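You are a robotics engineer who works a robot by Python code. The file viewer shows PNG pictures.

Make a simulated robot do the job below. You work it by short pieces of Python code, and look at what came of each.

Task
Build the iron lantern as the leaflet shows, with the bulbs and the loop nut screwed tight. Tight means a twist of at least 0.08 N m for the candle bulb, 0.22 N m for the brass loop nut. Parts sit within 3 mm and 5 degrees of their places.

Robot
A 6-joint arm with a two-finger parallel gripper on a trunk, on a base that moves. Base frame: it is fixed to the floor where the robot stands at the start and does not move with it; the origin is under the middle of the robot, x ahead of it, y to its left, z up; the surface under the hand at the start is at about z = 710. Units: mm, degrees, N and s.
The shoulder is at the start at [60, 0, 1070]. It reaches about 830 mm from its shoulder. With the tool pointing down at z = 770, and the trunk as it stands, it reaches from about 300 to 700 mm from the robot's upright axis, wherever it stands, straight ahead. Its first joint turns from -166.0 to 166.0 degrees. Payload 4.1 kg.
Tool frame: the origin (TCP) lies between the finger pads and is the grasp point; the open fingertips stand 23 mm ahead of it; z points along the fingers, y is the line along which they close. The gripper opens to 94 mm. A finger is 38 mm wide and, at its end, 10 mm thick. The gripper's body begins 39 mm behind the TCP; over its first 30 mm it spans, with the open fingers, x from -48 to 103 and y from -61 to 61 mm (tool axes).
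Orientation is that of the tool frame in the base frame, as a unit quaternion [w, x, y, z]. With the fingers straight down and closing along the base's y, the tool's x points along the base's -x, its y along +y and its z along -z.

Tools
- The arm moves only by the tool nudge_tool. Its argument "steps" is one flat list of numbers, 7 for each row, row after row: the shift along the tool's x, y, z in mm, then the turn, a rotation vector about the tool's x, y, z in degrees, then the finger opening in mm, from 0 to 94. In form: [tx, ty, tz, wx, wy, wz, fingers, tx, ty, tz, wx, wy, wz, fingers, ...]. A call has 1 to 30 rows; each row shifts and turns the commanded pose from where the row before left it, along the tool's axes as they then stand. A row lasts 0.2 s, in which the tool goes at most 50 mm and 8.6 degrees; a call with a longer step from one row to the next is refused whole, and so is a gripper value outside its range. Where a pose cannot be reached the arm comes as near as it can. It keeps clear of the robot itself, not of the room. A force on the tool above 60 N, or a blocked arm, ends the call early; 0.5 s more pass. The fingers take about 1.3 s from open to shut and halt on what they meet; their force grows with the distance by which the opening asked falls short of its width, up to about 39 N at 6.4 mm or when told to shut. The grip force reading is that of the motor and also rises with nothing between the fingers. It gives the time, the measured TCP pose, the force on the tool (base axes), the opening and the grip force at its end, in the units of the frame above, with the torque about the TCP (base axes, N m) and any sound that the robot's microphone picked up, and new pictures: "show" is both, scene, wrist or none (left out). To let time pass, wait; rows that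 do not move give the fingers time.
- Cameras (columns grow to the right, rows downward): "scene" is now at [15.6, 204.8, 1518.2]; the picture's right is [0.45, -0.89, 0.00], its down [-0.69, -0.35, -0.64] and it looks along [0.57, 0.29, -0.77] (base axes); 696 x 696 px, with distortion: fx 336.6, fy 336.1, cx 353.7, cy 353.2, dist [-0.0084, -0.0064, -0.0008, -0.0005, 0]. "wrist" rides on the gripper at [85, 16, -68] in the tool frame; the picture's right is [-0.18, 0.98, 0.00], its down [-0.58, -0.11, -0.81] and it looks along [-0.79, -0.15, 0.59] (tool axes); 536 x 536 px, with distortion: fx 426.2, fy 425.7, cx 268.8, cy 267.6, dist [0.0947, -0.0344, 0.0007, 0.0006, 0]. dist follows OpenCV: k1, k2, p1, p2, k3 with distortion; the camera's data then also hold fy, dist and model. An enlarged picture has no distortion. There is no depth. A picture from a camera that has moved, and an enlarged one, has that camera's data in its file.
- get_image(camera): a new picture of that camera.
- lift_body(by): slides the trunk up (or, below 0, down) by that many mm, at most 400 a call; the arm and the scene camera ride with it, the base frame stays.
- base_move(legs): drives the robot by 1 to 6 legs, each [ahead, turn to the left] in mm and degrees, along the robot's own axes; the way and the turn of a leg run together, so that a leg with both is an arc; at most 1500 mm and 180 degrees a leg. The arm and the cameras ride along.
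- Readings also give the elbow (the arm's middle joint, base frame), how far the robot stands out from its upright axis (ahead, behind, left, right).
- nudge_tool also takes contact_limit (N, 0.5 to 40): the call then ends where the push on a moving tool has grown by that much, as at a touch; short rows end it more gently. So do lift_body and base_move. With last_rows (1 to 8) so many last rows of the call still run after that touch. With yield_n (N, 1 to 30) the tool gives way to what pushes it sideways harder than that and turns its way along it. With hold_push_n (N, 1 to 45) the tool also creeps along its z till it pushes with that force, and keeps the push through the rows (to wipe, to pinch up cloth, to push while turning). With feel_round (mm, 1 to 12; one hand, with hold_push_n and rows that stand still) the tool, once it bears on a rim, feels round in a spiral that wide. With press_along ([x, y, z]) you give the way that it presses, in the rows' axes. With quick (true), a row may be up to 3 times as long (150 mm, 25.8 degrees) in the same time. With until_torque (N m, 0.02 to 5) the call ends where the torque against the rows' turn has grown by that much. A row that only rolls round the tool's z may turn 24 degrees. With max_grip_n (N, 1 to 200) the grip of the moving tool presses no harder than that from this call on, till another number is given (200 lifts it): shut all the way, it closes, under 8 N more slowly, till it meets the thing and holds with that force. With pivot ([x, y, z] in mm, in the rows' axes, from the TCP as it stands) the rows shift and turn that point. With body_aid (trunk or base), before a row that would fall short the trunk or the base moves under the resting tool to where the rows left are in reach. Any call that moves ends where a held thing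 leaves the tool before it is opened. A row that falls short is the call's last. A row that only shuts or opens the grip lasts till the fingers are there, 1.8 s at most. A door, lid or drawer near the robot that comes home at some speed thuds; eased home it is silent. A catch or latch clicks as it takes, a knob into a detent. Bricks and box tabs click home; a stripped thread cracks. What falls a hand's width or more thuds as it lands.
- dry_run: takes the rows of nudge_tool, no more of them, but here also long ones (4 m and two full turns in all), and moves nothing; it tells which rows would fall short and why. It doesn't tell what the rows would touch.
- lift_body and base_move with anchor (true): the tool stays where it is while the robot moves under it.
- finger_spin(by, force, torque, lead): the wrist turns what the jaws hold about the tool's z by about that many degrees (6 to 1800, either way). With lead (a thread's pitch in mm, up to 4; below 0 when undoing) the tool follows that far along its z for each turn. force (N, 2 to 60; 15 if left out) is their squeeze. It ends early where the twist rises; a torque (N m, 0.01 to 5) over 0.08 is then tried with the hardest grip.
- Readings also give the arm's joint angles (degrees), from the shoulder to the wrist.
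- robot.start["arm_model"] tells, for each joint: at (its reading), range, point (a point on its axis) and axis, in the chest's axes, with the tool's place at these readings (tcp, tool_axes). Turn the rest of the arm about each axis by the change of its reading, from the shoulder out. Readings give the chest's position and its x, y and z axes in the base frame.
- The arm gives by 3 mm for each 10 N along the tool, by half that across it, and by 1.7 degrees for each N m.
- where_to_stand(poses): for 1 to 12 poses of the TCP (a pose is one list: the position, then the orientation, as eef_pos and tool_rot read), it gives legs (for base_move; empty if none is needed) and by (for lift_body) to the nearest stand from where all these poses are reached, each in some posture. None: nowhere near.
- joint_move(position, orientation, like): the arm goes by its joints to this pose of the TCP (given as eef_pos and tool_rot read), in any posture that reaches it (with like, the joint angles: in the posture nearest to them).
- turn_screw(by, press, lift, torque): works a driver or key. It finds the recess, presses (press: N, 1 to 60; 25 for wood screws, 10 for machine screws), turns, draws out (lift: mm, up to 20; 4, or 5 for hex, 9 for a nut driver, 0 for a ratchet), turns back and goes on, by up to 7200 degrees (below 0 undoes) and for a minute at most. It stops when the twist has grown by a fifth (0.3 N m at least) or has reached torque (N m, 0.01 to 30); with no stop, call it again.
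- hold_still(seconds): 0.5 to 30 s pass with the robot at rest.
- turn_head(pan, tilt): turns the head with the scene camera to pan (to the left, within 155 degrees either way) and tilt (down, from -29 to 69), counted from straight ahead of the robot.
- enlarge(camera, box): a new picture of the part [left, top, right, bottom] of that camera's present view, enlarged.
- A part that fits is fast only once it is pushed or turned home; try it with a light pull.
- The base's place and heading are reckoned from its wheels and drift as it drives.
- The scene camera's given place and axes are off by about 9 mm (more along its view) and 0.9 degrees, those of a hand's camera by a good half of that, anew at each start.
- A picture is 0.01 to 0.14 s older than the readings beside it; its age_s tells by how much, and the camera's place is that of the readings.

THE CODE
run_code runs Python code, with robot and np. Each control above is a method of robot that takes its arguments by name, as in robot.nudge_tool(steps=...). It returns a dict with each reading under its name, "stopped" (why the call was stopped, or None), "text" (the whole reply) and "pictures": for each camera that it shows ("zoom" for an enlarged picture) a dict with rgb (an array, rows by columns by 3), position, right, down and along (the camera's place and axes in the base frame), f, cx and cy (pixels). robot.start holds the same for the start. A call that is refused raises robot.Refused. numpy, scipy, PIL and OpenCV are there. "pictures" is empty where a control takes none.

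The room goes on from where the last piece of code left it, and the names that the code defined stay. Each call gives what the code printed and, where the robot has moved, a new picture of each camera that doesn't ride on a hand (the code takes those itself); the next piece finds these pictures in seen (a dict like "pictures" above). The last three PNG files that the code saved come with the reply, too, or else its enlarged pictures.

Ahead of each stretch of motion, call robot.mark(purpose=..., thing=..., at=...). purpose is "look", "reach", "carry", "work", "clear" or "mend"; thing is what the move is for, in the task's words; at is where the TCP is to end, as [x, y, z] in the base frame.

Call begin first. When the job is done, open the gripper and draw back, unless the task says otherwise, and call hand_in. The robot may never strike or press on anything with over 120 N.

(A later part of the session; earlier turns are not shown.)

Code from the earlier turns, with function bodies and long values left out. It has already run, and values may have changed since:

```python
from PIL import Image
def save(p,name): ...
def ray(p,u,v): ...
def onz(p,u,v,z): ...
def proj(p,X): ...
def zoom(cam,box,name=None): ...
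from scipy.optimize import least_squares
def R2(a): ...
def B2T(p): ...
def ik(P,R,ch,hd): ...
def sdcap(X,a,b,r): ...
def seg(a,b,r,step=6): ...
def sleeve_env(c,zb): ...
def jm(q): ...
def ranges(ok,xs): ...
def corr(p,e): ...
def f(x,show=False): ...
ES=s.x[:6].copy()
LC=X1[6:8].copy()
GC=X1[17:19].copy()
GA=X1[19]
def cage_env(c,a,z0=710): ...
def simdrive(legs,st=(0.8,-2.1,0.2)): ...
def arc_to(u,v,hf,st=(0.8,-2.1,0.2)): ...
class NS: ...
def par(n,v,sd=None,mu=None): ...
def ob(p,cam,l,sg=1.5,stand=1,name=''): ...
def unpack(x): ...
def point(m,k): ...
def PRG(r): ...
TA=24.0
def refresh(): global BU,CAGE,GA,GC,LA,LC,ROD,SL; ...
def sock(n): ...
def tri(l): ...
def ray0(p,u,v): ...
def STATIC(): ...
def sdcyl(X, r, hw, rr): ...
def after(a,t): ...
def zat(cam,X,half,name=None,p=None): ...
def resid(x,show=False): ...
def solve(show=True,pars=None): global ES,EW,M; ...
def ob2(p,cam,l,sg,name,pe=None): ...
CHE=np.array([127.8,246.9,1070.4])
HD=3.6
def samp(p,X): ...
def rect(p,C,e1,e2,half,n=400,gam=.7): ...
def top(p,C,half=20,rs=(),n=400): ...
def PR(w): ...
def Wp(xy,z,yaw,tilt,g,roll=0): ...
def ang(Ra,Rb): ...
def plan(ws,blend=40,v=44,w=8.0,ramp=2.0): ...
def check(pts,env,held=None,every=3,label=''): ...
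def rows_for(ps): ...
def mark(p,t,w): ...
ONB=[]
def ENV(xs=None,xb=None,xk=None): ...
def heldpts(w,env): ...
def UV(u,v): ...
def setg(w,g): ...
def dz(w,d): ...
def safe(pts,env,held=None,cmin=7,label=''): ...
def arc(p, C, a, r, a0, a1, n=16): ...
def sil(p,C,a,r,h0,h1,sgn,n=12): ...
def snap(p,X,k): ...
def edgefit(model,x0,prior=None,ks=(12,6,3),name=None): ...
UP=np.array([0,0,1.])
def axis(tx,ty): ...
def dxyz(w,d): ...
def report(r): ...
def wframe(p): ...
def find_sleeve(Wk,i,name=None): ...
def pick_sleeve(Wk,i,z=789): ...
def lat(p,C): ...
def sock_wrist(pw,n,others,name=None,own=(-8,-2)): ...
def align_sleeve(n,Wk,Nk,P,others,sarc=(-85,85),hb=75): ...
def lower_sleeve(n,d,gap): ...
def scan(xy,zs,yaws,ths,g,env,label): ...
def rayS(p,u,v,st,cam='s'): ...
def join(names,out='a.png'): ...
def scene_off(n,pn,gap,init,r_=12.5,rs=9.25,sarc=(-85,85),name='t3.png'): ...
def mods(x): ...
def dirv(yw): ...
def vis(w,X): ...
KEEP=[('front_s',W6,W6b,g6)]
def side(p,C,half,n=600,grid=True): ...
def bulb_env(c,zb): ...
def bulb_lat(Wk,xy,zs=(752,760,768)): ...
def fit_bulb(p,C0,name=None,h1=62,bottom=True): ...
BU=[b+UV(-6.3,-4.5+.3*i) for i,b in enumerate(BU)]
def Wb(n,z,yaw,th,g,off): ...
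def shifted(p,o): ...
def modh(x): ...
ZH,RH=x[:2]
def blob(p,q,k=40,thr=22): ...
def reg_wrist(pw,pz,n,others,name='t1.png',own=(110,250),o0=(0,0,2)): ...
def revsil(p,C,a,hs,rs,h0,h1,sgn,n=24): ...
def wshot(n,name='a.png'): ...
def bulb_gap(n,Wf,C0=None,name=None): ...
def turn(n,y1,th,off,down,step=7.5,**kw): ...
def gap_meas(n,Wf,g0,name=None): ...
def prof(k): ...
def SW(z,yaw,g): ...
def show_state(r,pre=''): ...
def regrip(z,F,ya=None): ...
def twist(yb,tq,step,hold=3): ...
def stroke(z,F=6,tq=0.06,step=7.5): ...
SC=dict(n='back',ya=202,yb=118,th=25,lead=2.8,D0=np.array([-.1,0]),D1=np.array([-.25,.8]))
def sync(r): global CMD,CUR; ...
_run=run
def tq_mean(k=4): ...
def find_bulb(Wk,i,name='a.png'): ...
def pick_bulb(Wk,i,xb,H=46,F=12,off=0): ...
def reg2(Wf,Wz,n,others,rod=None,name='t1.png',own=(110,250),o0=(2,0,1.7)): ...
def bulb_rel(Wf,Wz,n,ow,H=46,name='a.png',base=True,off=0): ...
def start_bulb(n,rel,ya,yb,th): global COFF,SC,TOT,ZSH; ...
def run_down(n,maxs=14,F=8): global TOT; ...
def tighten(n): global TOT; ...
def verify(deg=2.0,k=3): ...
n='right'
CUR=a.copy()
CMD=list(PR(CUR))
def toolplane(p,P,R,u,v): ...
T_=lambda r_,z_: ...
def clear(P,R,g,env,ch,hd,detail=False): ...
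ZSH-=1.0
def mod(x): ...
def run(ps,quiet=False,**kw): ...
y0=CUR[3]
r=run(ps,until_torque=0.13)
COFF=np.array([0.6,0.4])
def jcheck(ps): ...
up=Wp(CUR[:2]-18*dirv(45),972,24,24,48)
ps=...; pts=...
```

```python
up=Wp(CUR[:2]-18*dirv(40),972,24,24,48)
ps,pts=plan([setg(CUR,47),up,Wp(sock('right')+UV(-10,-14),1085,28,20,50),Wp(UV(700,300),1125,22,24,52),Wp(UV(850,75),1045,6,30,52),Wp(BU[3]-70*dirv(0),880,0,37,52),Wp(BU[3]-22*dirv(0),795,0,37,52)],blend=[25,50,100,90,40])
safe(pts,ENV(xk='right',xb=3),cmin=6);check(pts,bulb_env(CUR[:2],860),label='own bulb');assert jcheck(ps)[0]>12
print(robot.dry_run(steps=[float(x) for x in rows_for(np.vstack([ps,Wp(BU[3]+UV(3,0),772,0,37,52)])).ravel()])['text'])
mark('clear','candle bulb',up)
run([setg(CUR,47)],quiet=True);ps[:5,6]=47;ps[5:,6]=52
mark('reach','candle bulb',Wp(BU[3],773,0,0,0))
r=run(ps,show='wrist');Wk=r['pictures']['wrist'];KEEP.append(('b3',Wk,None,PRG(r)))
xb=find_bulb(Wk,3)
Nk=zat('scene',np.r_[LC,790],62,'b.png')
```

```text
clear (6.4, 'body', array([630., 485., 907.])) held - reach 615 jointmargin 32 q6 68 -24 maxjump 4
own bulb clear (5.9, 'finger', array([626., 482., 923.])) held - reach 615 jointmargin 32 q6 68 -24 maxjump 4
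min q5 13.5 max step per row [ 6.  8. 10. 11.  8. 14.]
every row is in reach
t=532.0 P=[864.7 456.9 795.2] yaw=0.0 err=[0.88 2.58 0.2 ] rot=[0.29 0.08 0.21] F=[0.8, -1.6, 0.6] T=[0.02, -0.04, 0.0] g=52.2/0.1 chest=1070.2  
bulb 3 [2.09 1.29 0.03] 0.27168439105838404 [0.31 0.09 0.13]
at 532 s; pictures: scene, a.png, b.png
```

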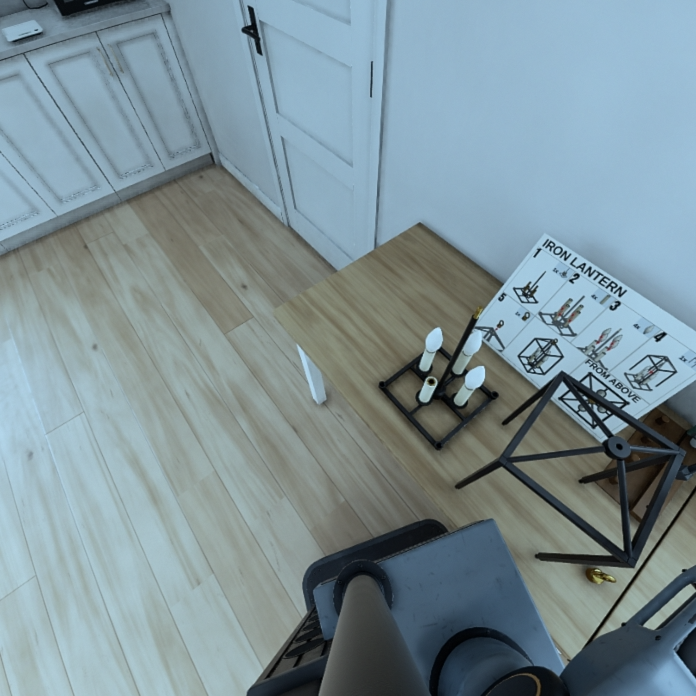

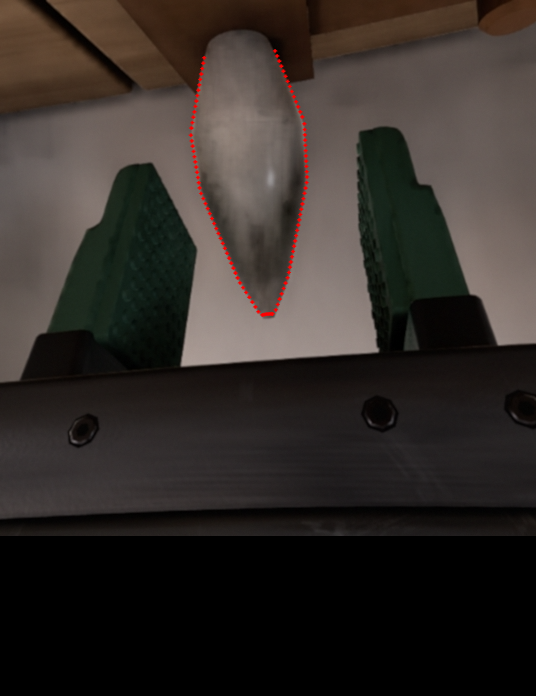

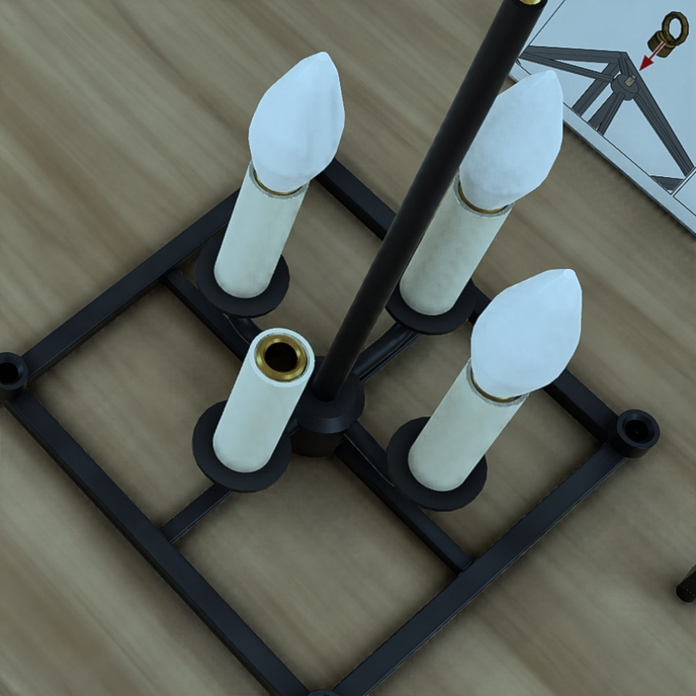

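```python
held=pick_bulb(Wk,3,xb,H=42,off=0.5)
n='front';COFF=np.array([1.2,-0.8]);tg=Wb(n,923,28,37,34,[0,0])
ps,pts=plan([setg(CUR,34),Wp(CUR[:2],835,0,37,34),Wp(CUR[:2]+UV(-130,15),1090,0,37,34),Wp(UV(720,270),1140,0,37,34),Wp(UV(560,490),1120,4,37,34),Wp(tg[:2]+UV(-10,0),1020,18,37,34),tg],blend=[28,90,100,60,40])
safe(pts[13:],ENV(xk=n),held);assert jcheck(ps)[0]>12
ps[:,6]=0;print(len(ps),ps[:3,:3]-CUR[:3])
mark('carry','candle bulb',dz(tg,-14))
r=run(ps,show='wrist');W6=r['pictures']['wrist'];g6=PRG(r)
W6a=zoom('wrist',[170,0,330,160],'b.png');save(W6,'c.png');KEEP.append(('b3 over',W6,W6a,g6))
```

```text
pick offset from model [ 2.22 -4.17] 770.6781259993945
 clear (14.7, 'finger', array([996.,  59., 771.])) held - reach 643 jointmargin 31 q6 -24 -19 maxjump 2
t=533.3 P=[886.9 462.6 772. ] yaw=0.0 err=[0.76 3.5  1.32] rot=[0.39 0.1  0.25] F=[-0.2, -0.1, 0.4] T=[0.03, -0.02, 0.0] g=52.2/0.1 chest=1070.2  
t=535.2 P=[887.  462.9 772. ] yaw=0.0 err=[0.86 3.8  1.32] rot=[0.29 0.08 0.21] F=[-0.5, 0.7, 0.0] T=[0.02, 0.03, 0.04] g=33.3/10.2 chest=1070.2 {'mean force': [-0.08, -0.02, -0.07]} 
 clear (16.5, 'finger', array([572., 542., 923.])) held (21.4, array([996.,  59., 807.])) reach 635 jointmargin 29 q6 -19 115 maxjump 6
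min q5 18.0 max step per row [ 7.  9. 11. 15.  7. 12.]
26 [[  0.     0.    14.06]
 [ -0.72  -0.23  49.73]
 [-12.95  -4.06  90.78]]
t=541.0 P=[300.  727.8 923.9] yaw=28.0 err=[-1.86  0.61  0.9 ] rot=[-0.05  0.06  0.43] F=[0.2, -0.2, 0.1] T=[0.0, 0.02, 0.02] g=33.3/10.6 chest=1070.2
at 541 s; pictures: scene, b.png, c.png
```

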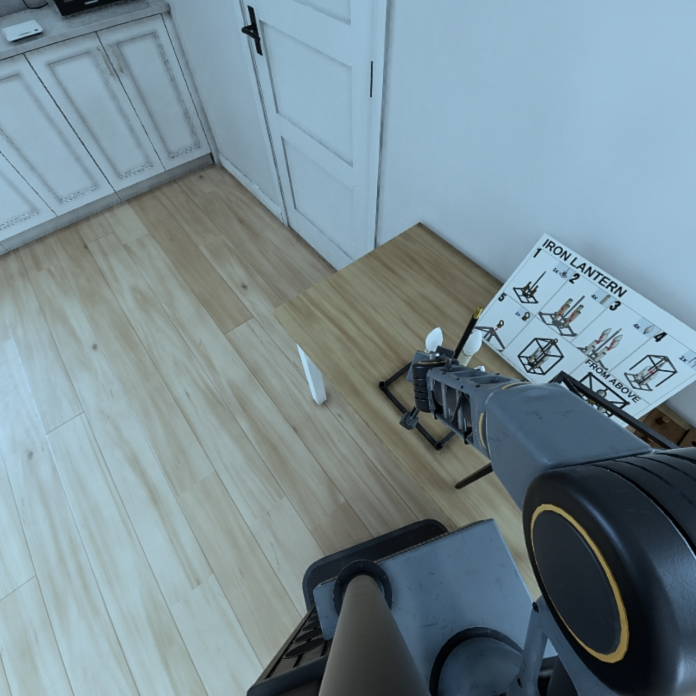

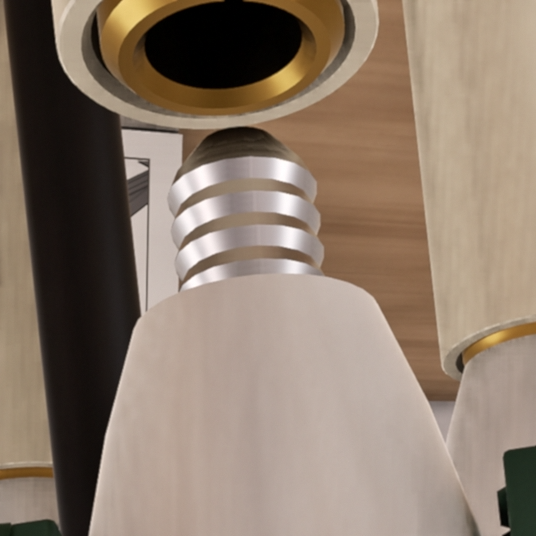

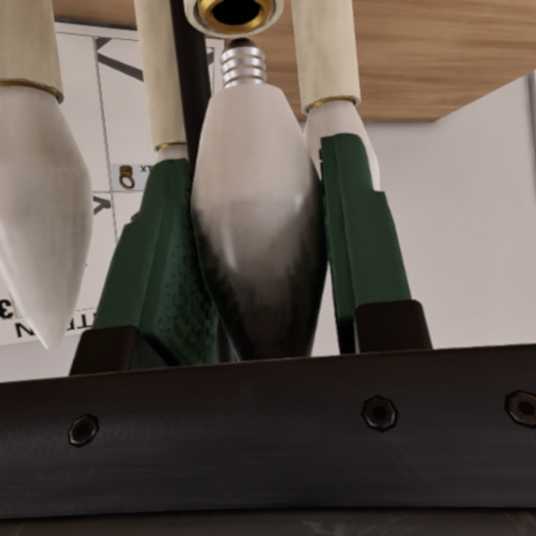

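```python
pw,pz=corr(W6,EW),corr(W6a,EW);S=np.r_[sock(n),M.zs]
o0=onz(pz,223,44,M.zs+2.5)-S;print(o0)
def mod(x):
    o=x[:3];K=lambda m,j:np.r_[sock(m)+x[3+2*j:5+2*j],M.zs]+o
    return [(pz,arc(pz,S-[0,0,ZH]+o,UP,RH,95,265,30)),(pw,sil(pw,K('left',0),UP,12.38,-35,-5,1)),(pw,sil(pw,K('left',0),UP,12.38,-35,-5,-1)),(pw,arc(pw,K('left',0)-[0,0,2],UP,12.38,-60,60,10)),
            (pw,sil(pw,K('right',1),UP,12.38,-25,-5,-1)),(pw,arc(pw,K('right',1)-[0,0,2],UP,12.38,-60,20,10)),(pw,sil(pw,K('back',2),UP,12.38,-55,-5,1)),(pw,sil(pw,np.r_[LC,M.zs]+o,UP,6,-25,5,1))]
x,e,sd=edgefit(mod,[*o0,0,0,0,0,0,0],[3,3,3]+[.3]*6,ks=(6,3,2),name='b.png');print(x,e,sd);ow=x[:3]
rel,tl=bulb_rel(W6,W6a,n,ow,H=42)
for nm,pp,hx,bx in (('b1',[q for q in KEEP if q[0]=='b1 over'][0][2],((200,90),(338,86)),((202,215),(337,208))),('b2',[q for q in KEEP if q[0]=='b2 over'][0][2],((178,68),(321,62)),((198,218),(334,210))),('b3',W6a,((145,46),(301,40)),((168,200),(317,188)))):
    p=corr(pp,EW);f=lambda a,b,r_:r_/np.sin(np.arccos(ray(p,*a)[1]@ray(p,*b)[1])/2)*np.linalg.norm(((ray(p,*a)[1]+ray(p,*b)[1])/2)[:2]);print(nm,'range hole',round(f(*hx,6.1),1),'base',round(f(*bx,5.6),1))
```

```text
[-2.3   1.42  2.5 ]
[-2.39  1.33  2.21  1.22  0.62  0.03 -0.08 -0.1   0.23] 0.4737887834255552 [0.49 0.42 0.37 0.76 0.97 0.3  0.25 0.33 0.28]
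shoulder along/left [0.75 0.15] height 21.2 tilt [0.01 0.72] 0.37 in hand [ 0.8  -0.75]
b1 range hole 110.3 base 105.5
b2 range hole 106.9 base 105.5
b3 range hole 112.2 base 107.6
at 541 s; pictures: b.png, a.png
```

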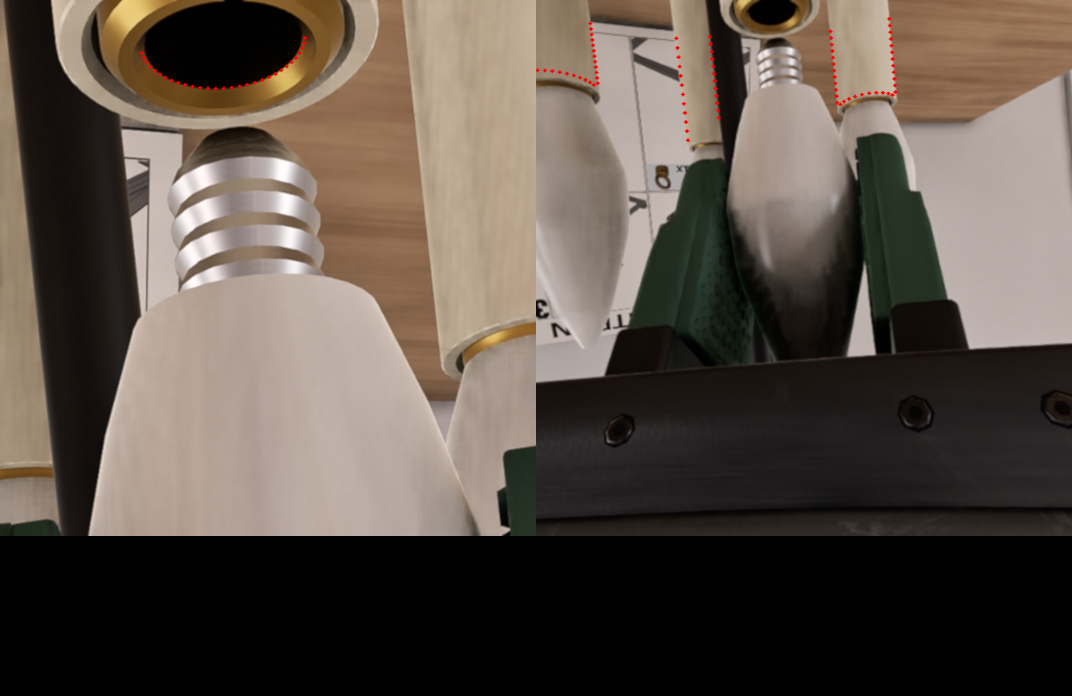

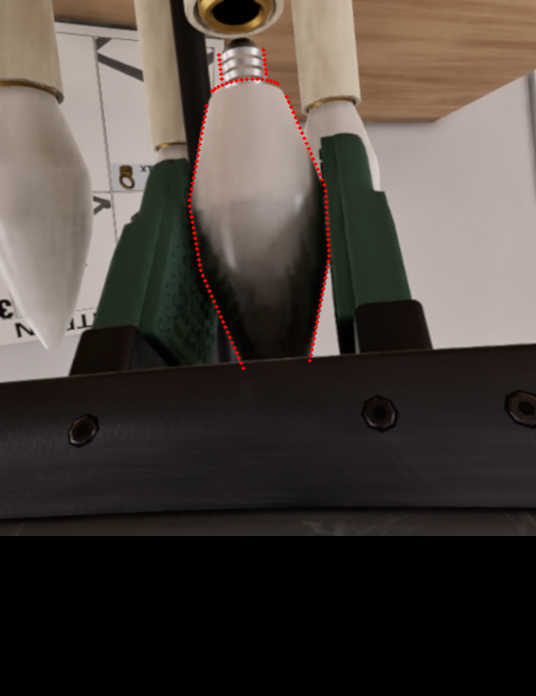

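```python
dh=ray(pz,223,44)[1][:2];db=ray(pz,242.5,194)[1][:2];left=108*np.cross(np.r_[dh/np.linalg.norm(dh),0],np.r_[db/np.linalg.norm(db),0])[2];print('left',left)
rel=np.r_[R2(TA+CUR[3])@[0.2,left],22.2]
r=start_bulb(n,rel,30,-66,37)
```

```text
left 0.3271654971085034
COFF [ 1.33 -1.16]
 clear (8.7, 'finger', array([572., 541., 909.])) held - reach 549 jointmargin 28 q6 123 142 maxjump 19
t=542.8 P=[301.5 728.1 911.4] yaw=28.0 err=[-0.49  1.27 -0.  ] rot=[-0.05  0.06  0.43] F=[0.1, 0.1, 0.2] T=[0.01, 0.01, 0.03] g=33.3/10.3 chest=1070.2  stopped in row 7: the force on the tool changed by as much as was asked; the commanded pose now lies on the row's line, as far along as the tool got
shoulder above socket 10.600000000000023
Traceback (most recent call last):
  File "code106", line 3, in <module>
    r=start_bulb(n,rel,30,-66,37)
  File "code82", line 8, in start_bulb
    wshot(n,'b.png');assert r['stopped'] and 5<h<9.8
                            ^^^^^^^^^^^^^^^^^^^^^^^^
AssertionError
at 543 s; pictures: scene, b.png
```

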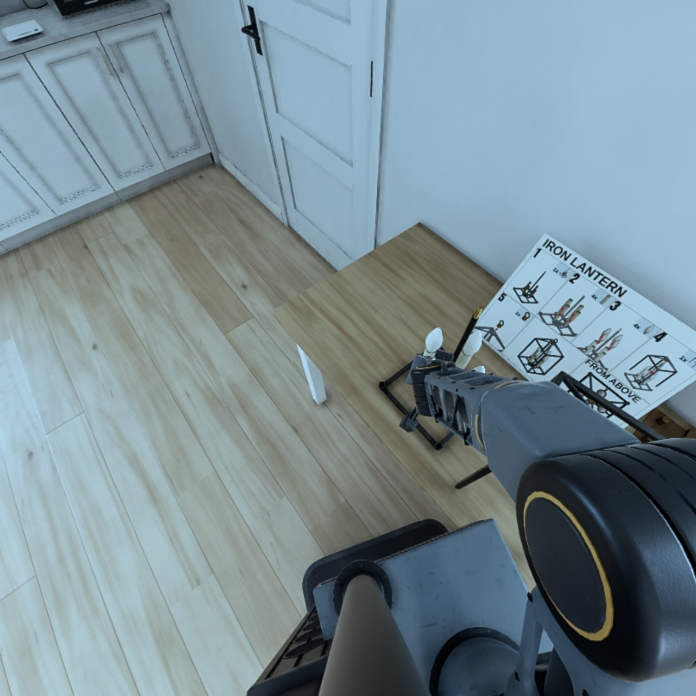

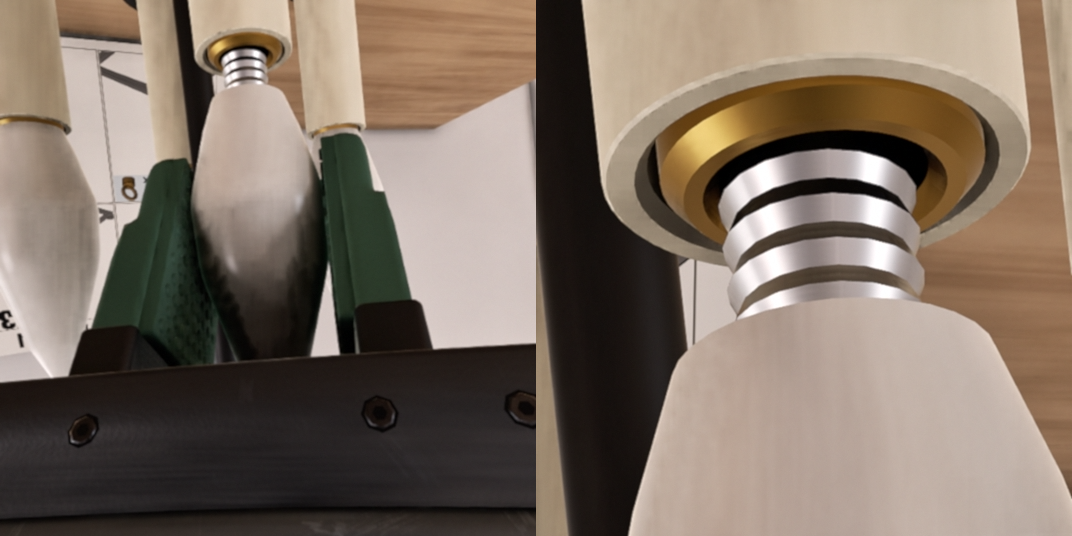

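```python
a=dxyz(CUR,np.r_[R2(TA+CUR[3])@[-0.65,0.3],0])
r=run([a]+[dz(a,-d_) for d_ in (1,2.5,4,5.5,7)],contact_limit=2.5)
CUR=a.copy();CUR[2]=r['eef_pos'][2];CMD=list(PR(CUR));COFF=CUR[:2]-sock(n);print('shoulder above socket',CUR[2]-ZSH)
Wf,Wz=wshot(n,'b.png');print(gap_meas(n,Wf,6.5))
```

```text
t=544.4 P=[299.5 727.3 909.9] yaw=28.0 err=[-1.86  0.79 -0.01] rot=[-0.05  0.06  0.43] F=[-0.7, 0.4, -0.7] T=[-0.02, -0.04, 0.04] g=33.3/9.9 chest=1070.2  stopped in row 5: the force on the tool changed by as much as was asked; the commanded pose now lies on the row's line, as far along as the tool got
shoulder above socket 9.099999999999682
(6.19, 0.53)
at 544 s; pictures: scene, b.png
```

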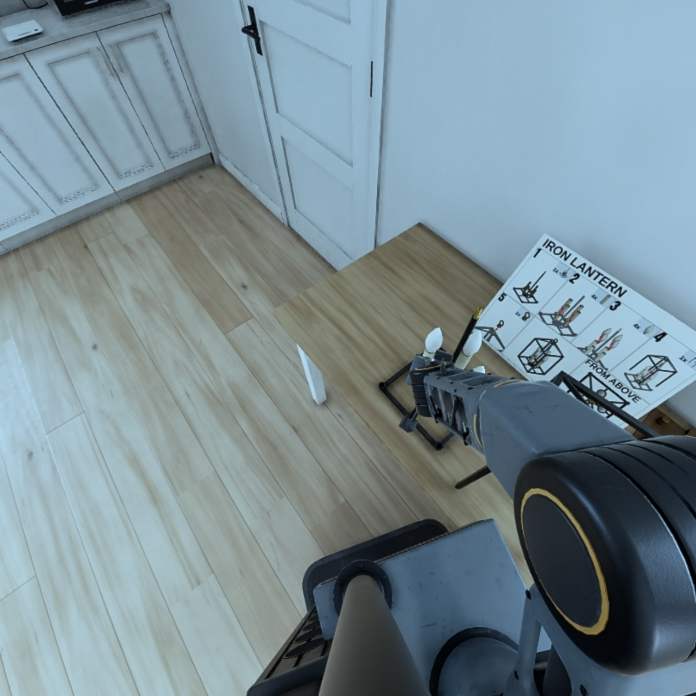

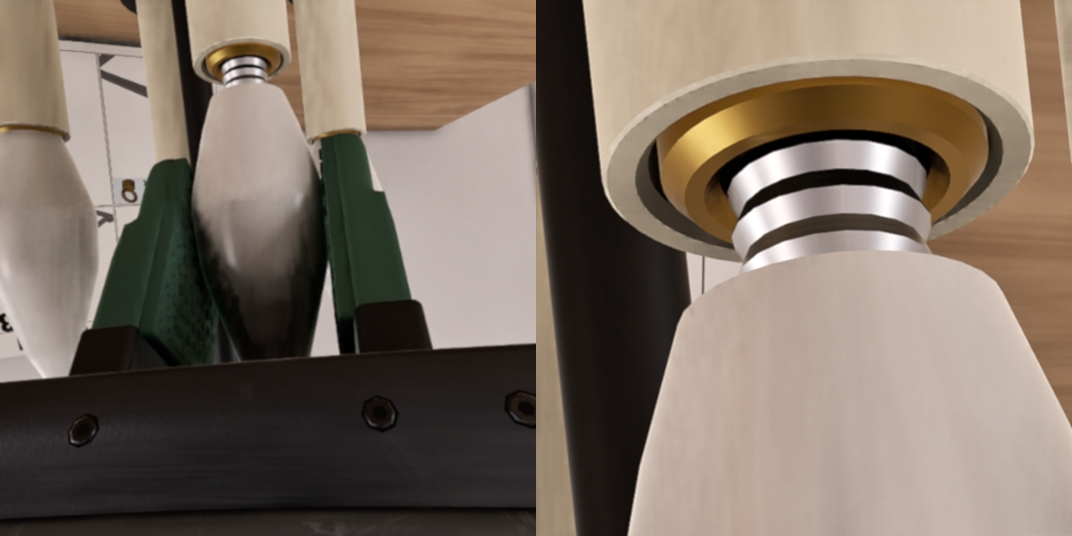

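```python
CUR[:2]+=[-1.0,0.9];CMD=list(PR(CUR));COFF=CUR[:2]-sock(n)
ZSH=CUR[2]-7.5;y0=CUR[3];yb=-66
ps=np.array([dz(CUR,-1)]+[SW(CUR[2]-1-2.5*(y0-yb)/360*s,y0+(yb-y0)*s,0) for s in prof(14)])
jcheck(ps);print(robot.dry_run(steps=[float(x) for x in rows_for(ps).ravel()])['text'])
mark('work','candle bulb',ps[-1])
r=run(np.vstack([ps,ps[-1],ps[-1]]),until_torque=0.12,show='wrist');TOT=y0-CUR[3]
print('gap',gap_meas(n,r['pictures']['wrist'],5.6));wshot(n,'b.png')
if not r['stopped']:
    SC['D1']=.12*np.array(r['mean force'][:2]);SC['ez']=0.3
    r=run_down(n,2)
```

```text
min q5 18.2 max step per row [1. 2. 4. 9. 5. 3.]
every row is in reach
t=547.8 P=[299.1 727.8 909.4] yaw=-66.0 err=[-1.26  0.39  1.15] rot=[-0.09  0.24  0.43] F=[2.7, 4.0, 0.2] T=[0.09, 0.02, 0.0] g=33.3/9.8 chest=1070.2 {'mean force': [1.89, 3.88, 0.18]} 
gap (6.8, 0.53)
t=556.9 F0=[-0.24 -0.09  0.12] yaw -66.0 z 908.3 grip 33.4/10.5 F=[-2.96, 1.34, 0.18] T=[-0.01, 0.08, -0.01] 
   gap 4.21 expected 4.88 turned 189.99999999999997 err [ 0.72 -0.37  1.12]
t=565.9 F0=[-0.73  0.13  0.24] yaw -66.0 z 907.2 grip 33.9/5.1 F=[-0.15, -0.88, 1.73] T=[0.07, -0.03, 0.01] 
   gap 3.59 expected 4.21 turned 286.0 err [ 1.07 -1.03  2.6 ]
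at 566 s; pictures: scene, b.png, a.png
```

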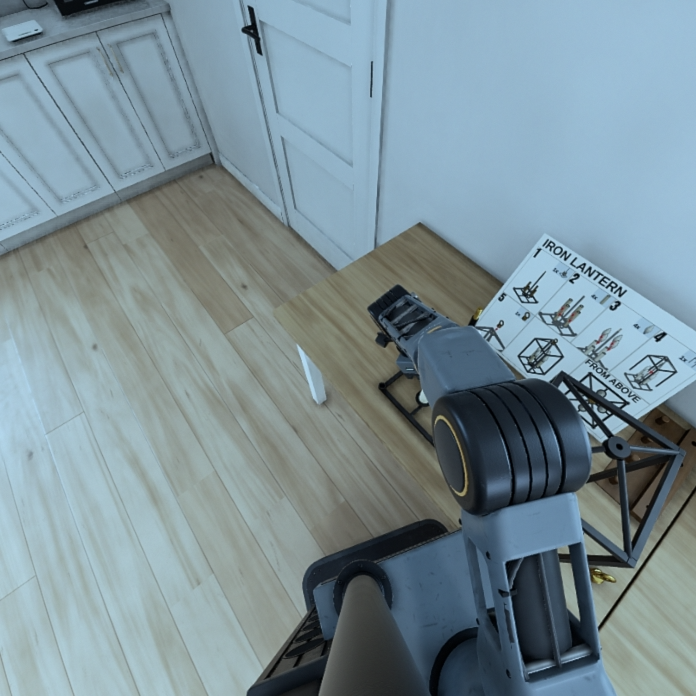

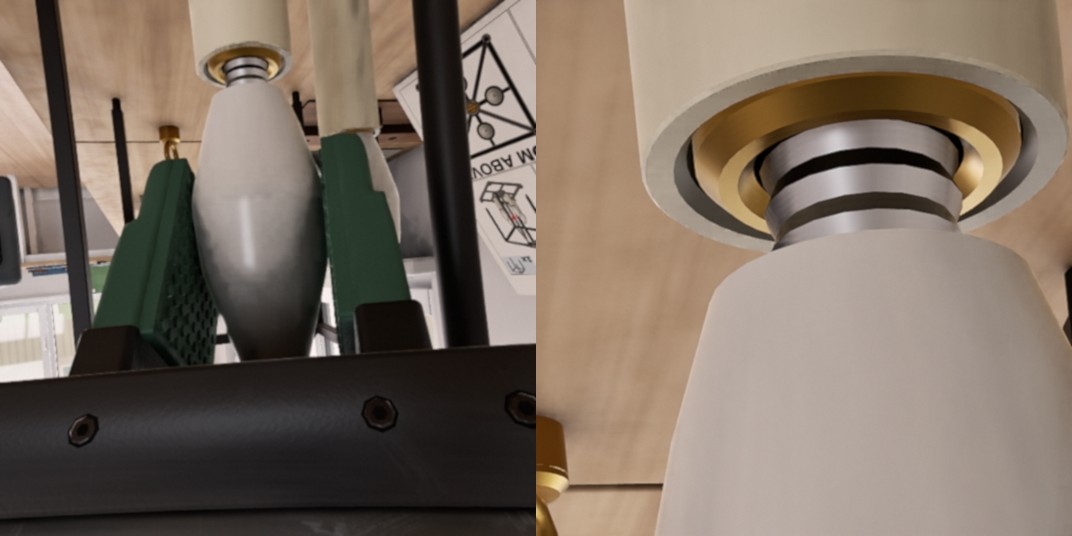

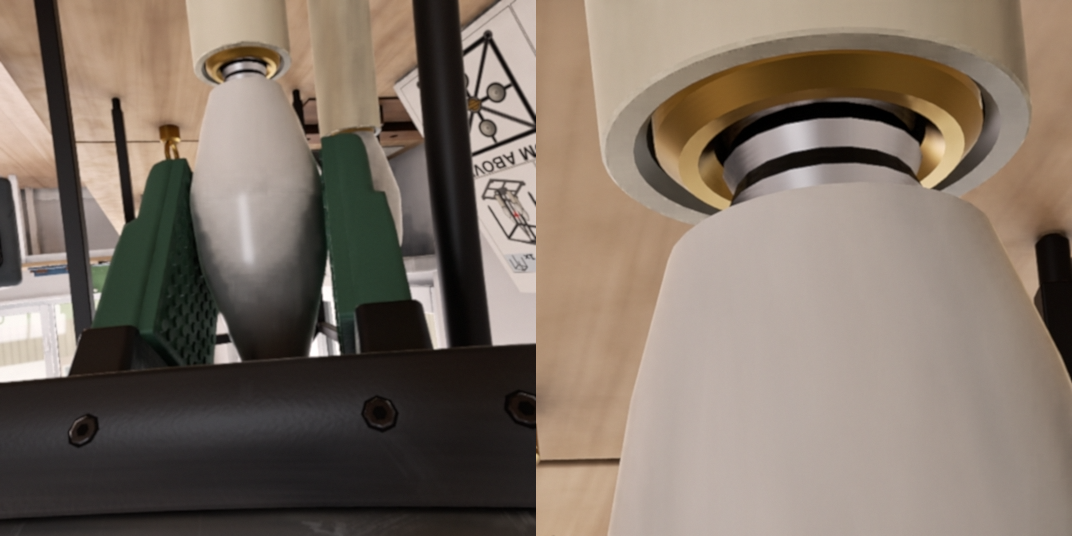

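```python
SC['g0']=5.9
r=run_down(n);print('TOT',TOT)
if not r['stopped'] and TOT>940:
    # one part stroke so that the final, slow one ends mid-range, clear of the rod
    regrip(ZSH+7.5-TOT*2.5/360-SC['ez'],8);r=twist(30-(1040-TOT),0.08,8.3,hold=1);TOT+=30-CUR[3];show_state(r,f'turned {TOT:.0f}')
    regrip(ZSH+7.5-TOT*2.5/360-SC['ez'],11,ya=20);r=twist(-55,0.135,3.0,hold=2);TOT+=20-CUR[3];show_state(r,f'turned {TOT:.0f}')
    if r['stopped']: verify(2.4)
    wshot(n)
```

```text
t=573.8 F0=[-0.75  0.39  0.04] yaw -66.0 z 905.6 grip 33.6/7.0 F=[-2.41, -0.2, 0.72] T=[-0.01, 0.06, 0.0] 
   gap 2.93 expected 3.25 turned 382.0 err [ 0.89 -1.13  1.61]
t=582.0 F0=[-0.42  0.69  0.06] yaw -66.0 z 905.0 grip 33.7/7.0 F=[-1.54, -0.61, 0.6] T=[-0.07, 0.05, 0.01] 
   gap 2.19 expected 2.58 turned 478.0 err [-0.32 -0.3   1.45]
t=590.2 F0=[-0.51 -0.23  0.03] yaw -66.0 z 904.4 grip 33.4/7.4 F=[1.84, -1.45, 0.72] T=[0.03, -0.11, 0.03] 
   gap 1.6 expected 1.91 turned 574.0 err [ 0.56 -1.33  2.42]
t=598.3 F0=[-0.22  0.47 -0.27] yaw -66.0 z 903.3 grip 33.3/8.9 F=[0.08, -1.42, -0.11] T=[-0.12, 0.02, -0.01] 
   gap 0.96 expected 1.25 turned 670.0 err [ 1.94 -1.66  1.33]
t=606.3 F0=[ 0.03 -0.06  0.3 ] yaw -66.0 z 902.9 grip 33.5/8.7 F=[-0.85, -1.04, 0.45] T=[0.0, 0.01, -0.02] 
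   gap 0.36 expected 0.58 turned 766.0 err [ 1.23 -0.69  2.58]
t=615.4 F0=[-0.08 -0.48 -0.25] yaw -66.0 z 901.8 grip 33.5/7.9 F=[-1.1, -1.48, -0.37] T=[-0.01, 0.0, 0.0] 
   gap 0.14 expected -0.09 turned 862.0 err [ 0.43 -0.46  4.1 ]
t=623.3 F0=[-0.48  0.46 -0.01] yaw -66.0 z 900.1 grip 33.1/10.3 F=[0.25, -1.31, 1.1] T=[-0.14, 0.12, 0.02] 
   gap 0.32 expected -0.75 turned 958.0 err [ 0.87 -0.78  4.46]
TOT 958.0
t=630.9 turned 1040 yaw -52.0 z 898.9 grip 33.9/6.3 F=[-1.8, 0.3, 0.7] T=[-0.04, 0.03, 0.02] 
t=640.9 P=[300.2 727.4 902.7] yaw=-26.4 err=[0.36 0.15 4.13] rot=[-0.03  0.13 -0.  ] F=[-1.3, -0.3, 0.0] T=[-0.01, 0.03, -0.14] g=33.4/9.5 chest=1070.3  stopped in row 17: the torque grew by the amount asked; the commanded pose is now the measured one
t=640.9 turned 1086 yaw -26.4 z 902.7 grip 33.4/9.5 F=[-1.3, -0.3, 0.0] T=[-0.01, 0.03, -0.14] 
t=642.4 P=[300.2 727.4 902.6] yaw=-28.8 err=[ 0.   0.  -0.1] rot=[-0.13  0.14  0.19] F=[1.4, -1.4, 4.5] T=[-0.04, 0.01, 0.06] g=33.4/9.3 chest=1070.2  
twist [0.06, 0.07, 0.08] 0.07
at 643 s; pictures: scene, a.png
```

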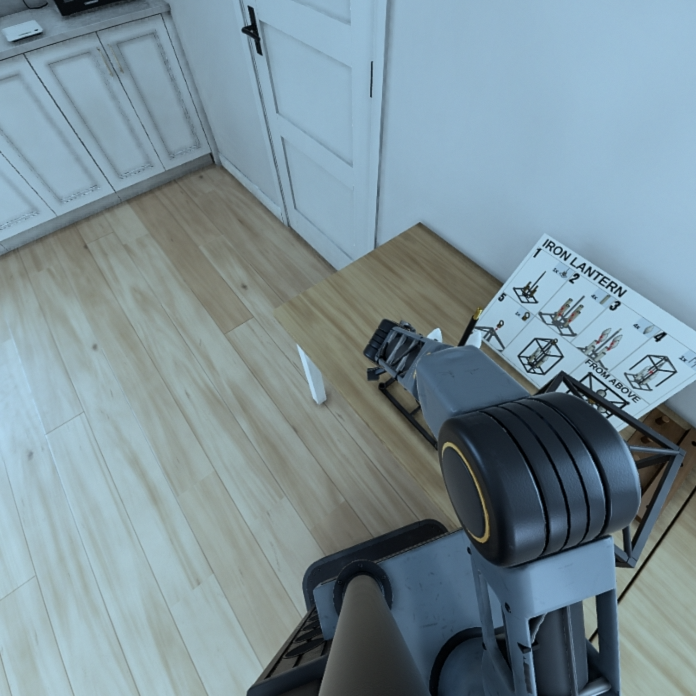

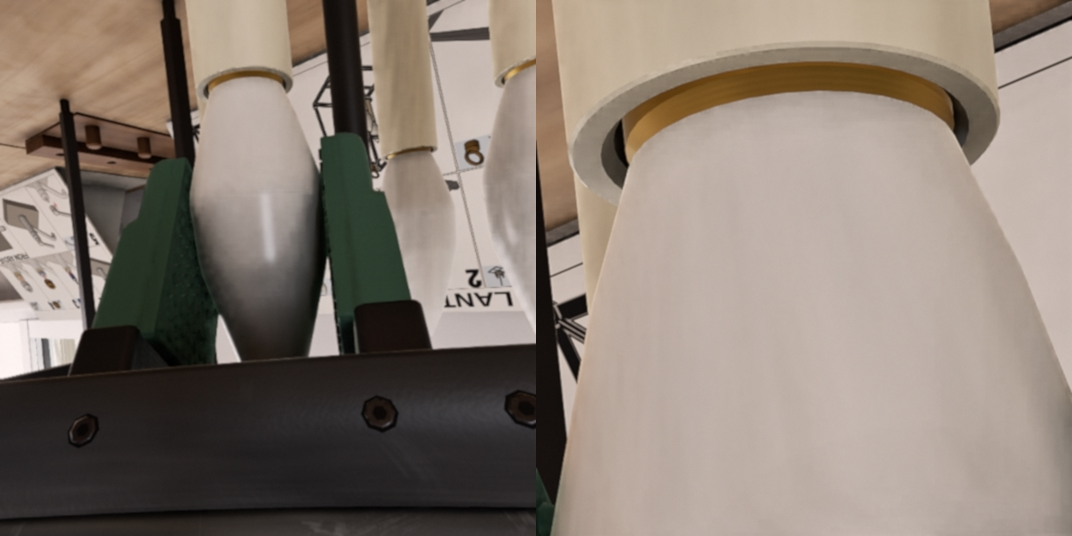

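```python
for i in range(5):
    t_=verify(1.8,3)
    if t_>=0.125: break
```

```text
t=644.1 P=[300.3 727.5 902.6] yaw=-30.6 err=[ 0.1  0.1 -0.1] rot=[-0.21 -0.    0.76] F=[0.9, -2.1, 2.7] T=[-0.04, 0.0, 0.18] g=33.4/9.6 chest=1070.2  
twist [0.18, 0.16, 0.14] 0.16
at 645 s; pictures: scene
```

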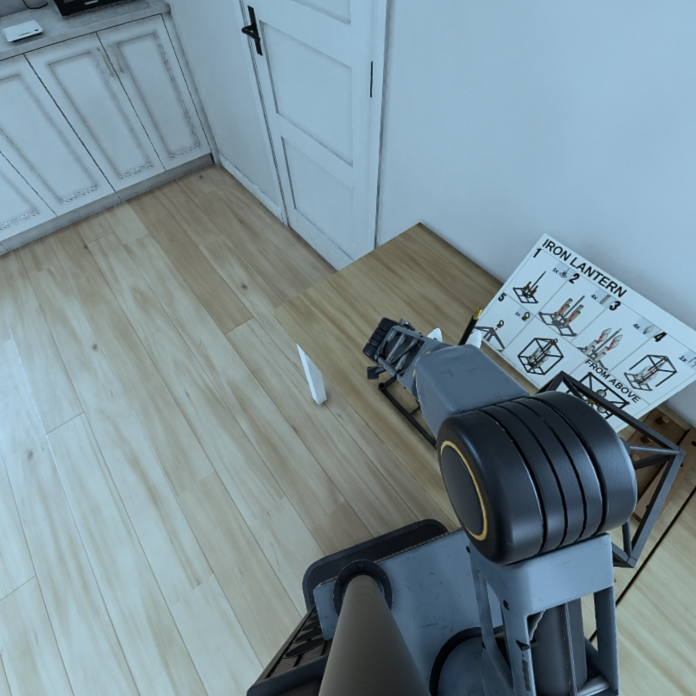

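```python
ONB.append('front')
YG=GA-TA+90
up=Wp(CUR[:2]-28*dirv(-25),965,-28,35,52)
ps,pts=plan([setg(CUR,48),up,Wp(UV(520,520),1070,-8,18,60),Wp(UV(555,390),1130,40,4,70),Wp(GC+UV(-5,12),1125,85,0,70),Wp(GC,1082,YG,0,70)],blend=[25,50,70,30])
safe(pts,ENV(xk='front'));check(pts,bulb_env(CUR[:2],860),label='own bulb');assert jcheck(ps)[0]>12;print(len(ps))
mark('clear','candle bulb',up)
run([setg(CUR,50)],quiet=True);ps[:4,6]=50;ps[4:,6]=70
mark('reach','cage',Wp(GC,1042,0,0,0))
r=run(ps,show='wrist');Wk=r['pictures']['wrist'];gk=PRG(r);KEEP.append(('cage',Wk,None,gk))
Image.fromarray(np.hstack([(255*(Wk['rgb']/255.)**.6).astype(np.uint8),top(corr(Wk,EW),point(M,('hub',)),30,(4.6,15),536)])).save('a.png')
Nk=zat('scene',np.r_[LC,800],70,'b.png');Nh=zat('scene',np.r_[GC,1050],60,'c.png')
```

```text
clear (15.5, 'finger', array([570., 542., 903.])) held - reach 490 jointmargin 31 q6 128 -80 maxjump 5
own bulb clear (6.5, 'finger', array([570., 542., 903.])) held - reach 490 jointmargin 31 q6 128 -80 maxjump 5
min q5 55.5 max step per row [ 4.  7.  3.  7.  3. 13.]
21
t=651.2 P=[ 453.6  495.5 1081.3] yaw=98.2 err=[ 2.26  2.   -0.7 ] rot=[-0.04  0.16  0.36] F=[0.7, 0.2, 0.5] T=[0.0, 0.04, 0.01] g=70.5/0.1 chest=1070.2
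at 651 s; pictures: scene, a.png, b.png, c.png
```

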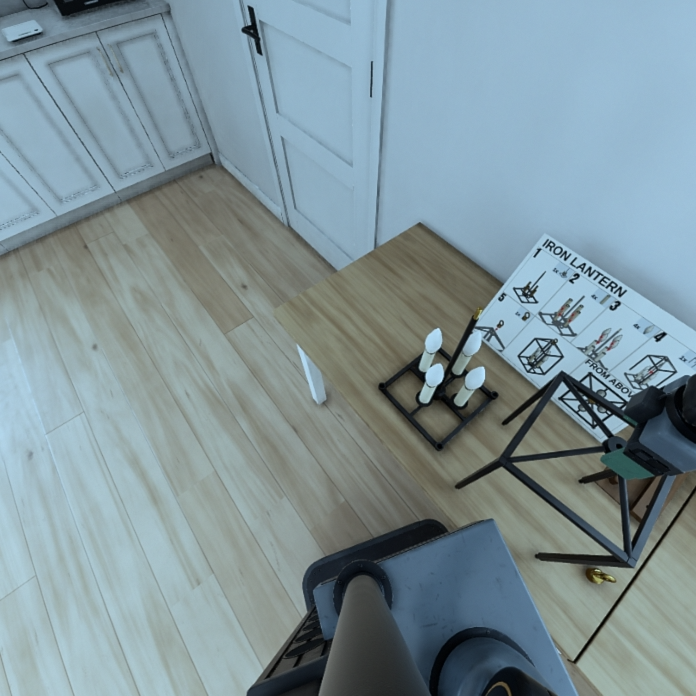

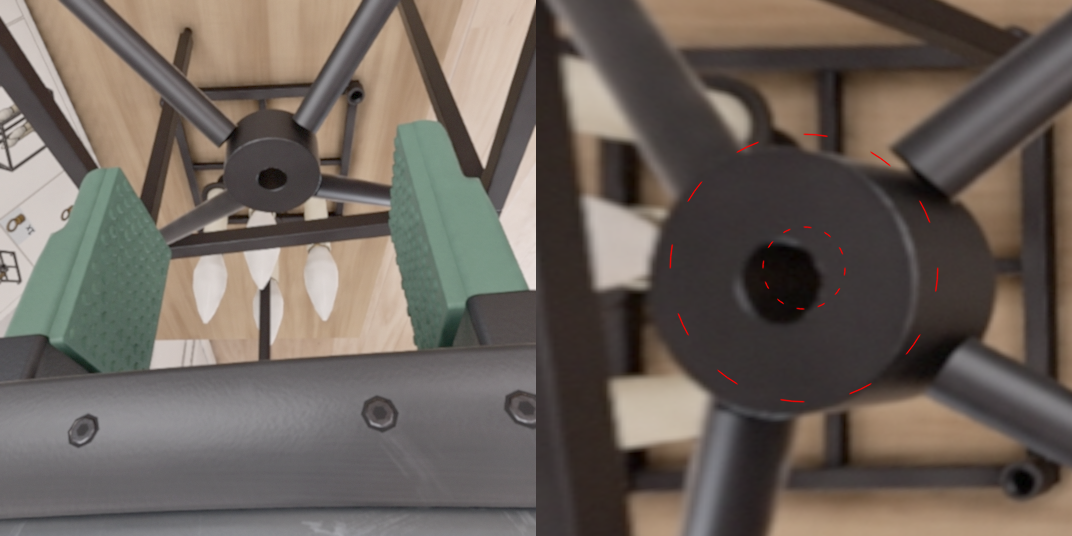

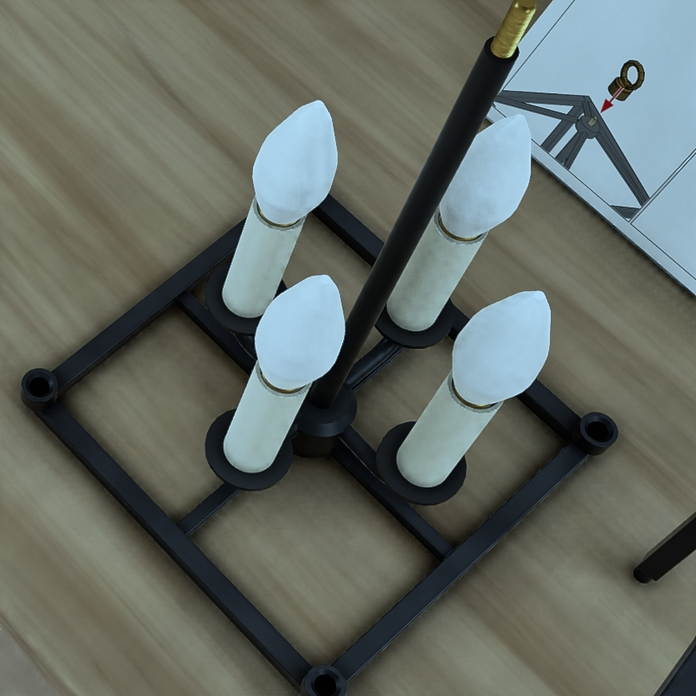

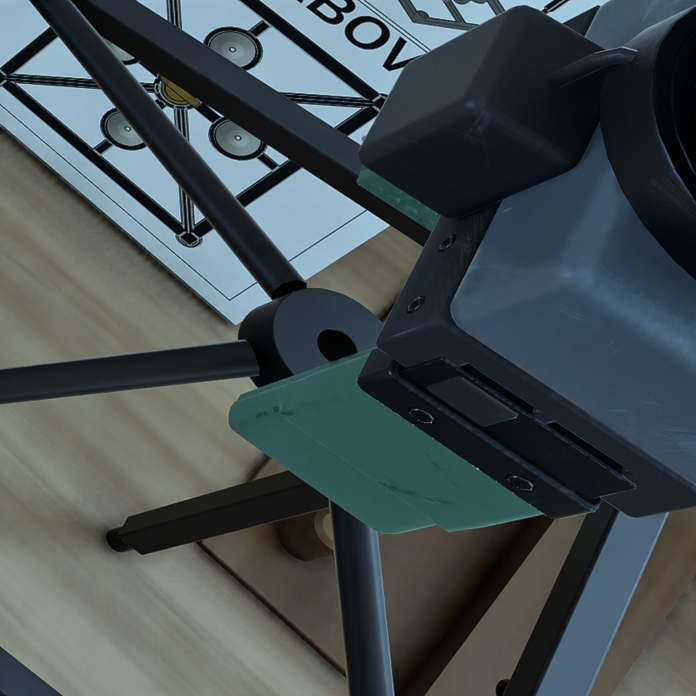

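```python
pw=corr(Wk,EW)
def mod(x): return [(pw,arc(pw,x,UP,14.8,95,265,30)),(pw,arc(pw,x,UP,14.8,-60,60,16))]
xh,e,sd=edgefit(mod,onz(pw,272.5,179,1050),[2,2,.7],ks=(4,2));print('hub by wrist',xh-point(M,('hub',)),e)
Pw,Rw=wframe(Wk);d1=xh[:2]-(Pw[:2]+R2(TA+YG)@[0.8,-0.4]);print('shift by wrist',d1)
pn=corr(Nh,ES)
f=lambda o:np.r_[np.concatenate([proj(pn,gk[0]+o+gk[1]@[-M.scr[0],y,M.scr[3]])[0]-q for y,q in((M.scr[1],(416,304)),(M.scr[2],(447,242)))]),(o[2]+1.2)*3]
s=least_squares(f,np.zeros(3));d2=GC-(gk[0]+s.x)[:2];print('shift by head camera',d2,s.x,s.fun)
d=(d1+d2)/2;assert np.linalg.norm(d1-d2)<3
pk=dxyz(CUR,[*d,0]);pk[2]=1037;pk[3]-=0.3
ps,pts=plan([CUR,dz(pk,28),pk],v=18,blend=8);safe(pts,ENV(),cmin=2)
r=run(ps,show='wrist');A=r['pictures']['wrist'];assert np.linalg.norm(r['wrist_force'])<3
r=run([setg(pk,0)],max_grip_n=200,show='wrist');B=r['pictures']['wrist'];gC=PRG(r);PKC=CUR.copy();KEEP.append(('cage grip',A,B,gC))
Image.fromarray((255*(np.hstack([A['rgb'],B['rgb']])/255.)**.6).astype(np.uint8)).save('a.png')
Nc=zat('scene',np.r_[GC,880],110,'b.png')
```

```text
hub by wrist [-1.6  -0.5   2.41] 0.2929319990119142
shift by wrist [-2.1   0.15]
shift by head camera [-3.6   0.17] [ 1.34 -2.18 -1.19] [-0.24 -0.41  0.25  0.42  0.02]
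 clear (4.7, 'finger', array([ 611.,  269., 1037.])) held - reach 405 jointmargin 26 q6 -80 -79 maxjump 0
t=652.6 P=[ 449.6  494.3 1036.1] yaw=97.9 err=[ 1.11  0.64 -0.9 ] rot=[ 0.11  0.2  -0.01] F=[-0.3, 0.1, 0.4] T=[0.02, 0.02, -0.01] g=70.5/0.0 chest=1070.2  
t=654.0 P=[ 449.5  494.2 1036.2] yaw=97.9 err=[ 1.01  0.54 -0.8 ] rot=[ 0.06  0.1  -0.01] F=[-0.4, 0.7, 0.0] T=[0.02, -0.01, 0.0] g=50.1/38.7 chest=1070.2 {'mean force': [0.17, -0.12, -0.1]}
at 654 s; pictures: scene, a.png, b.png
```

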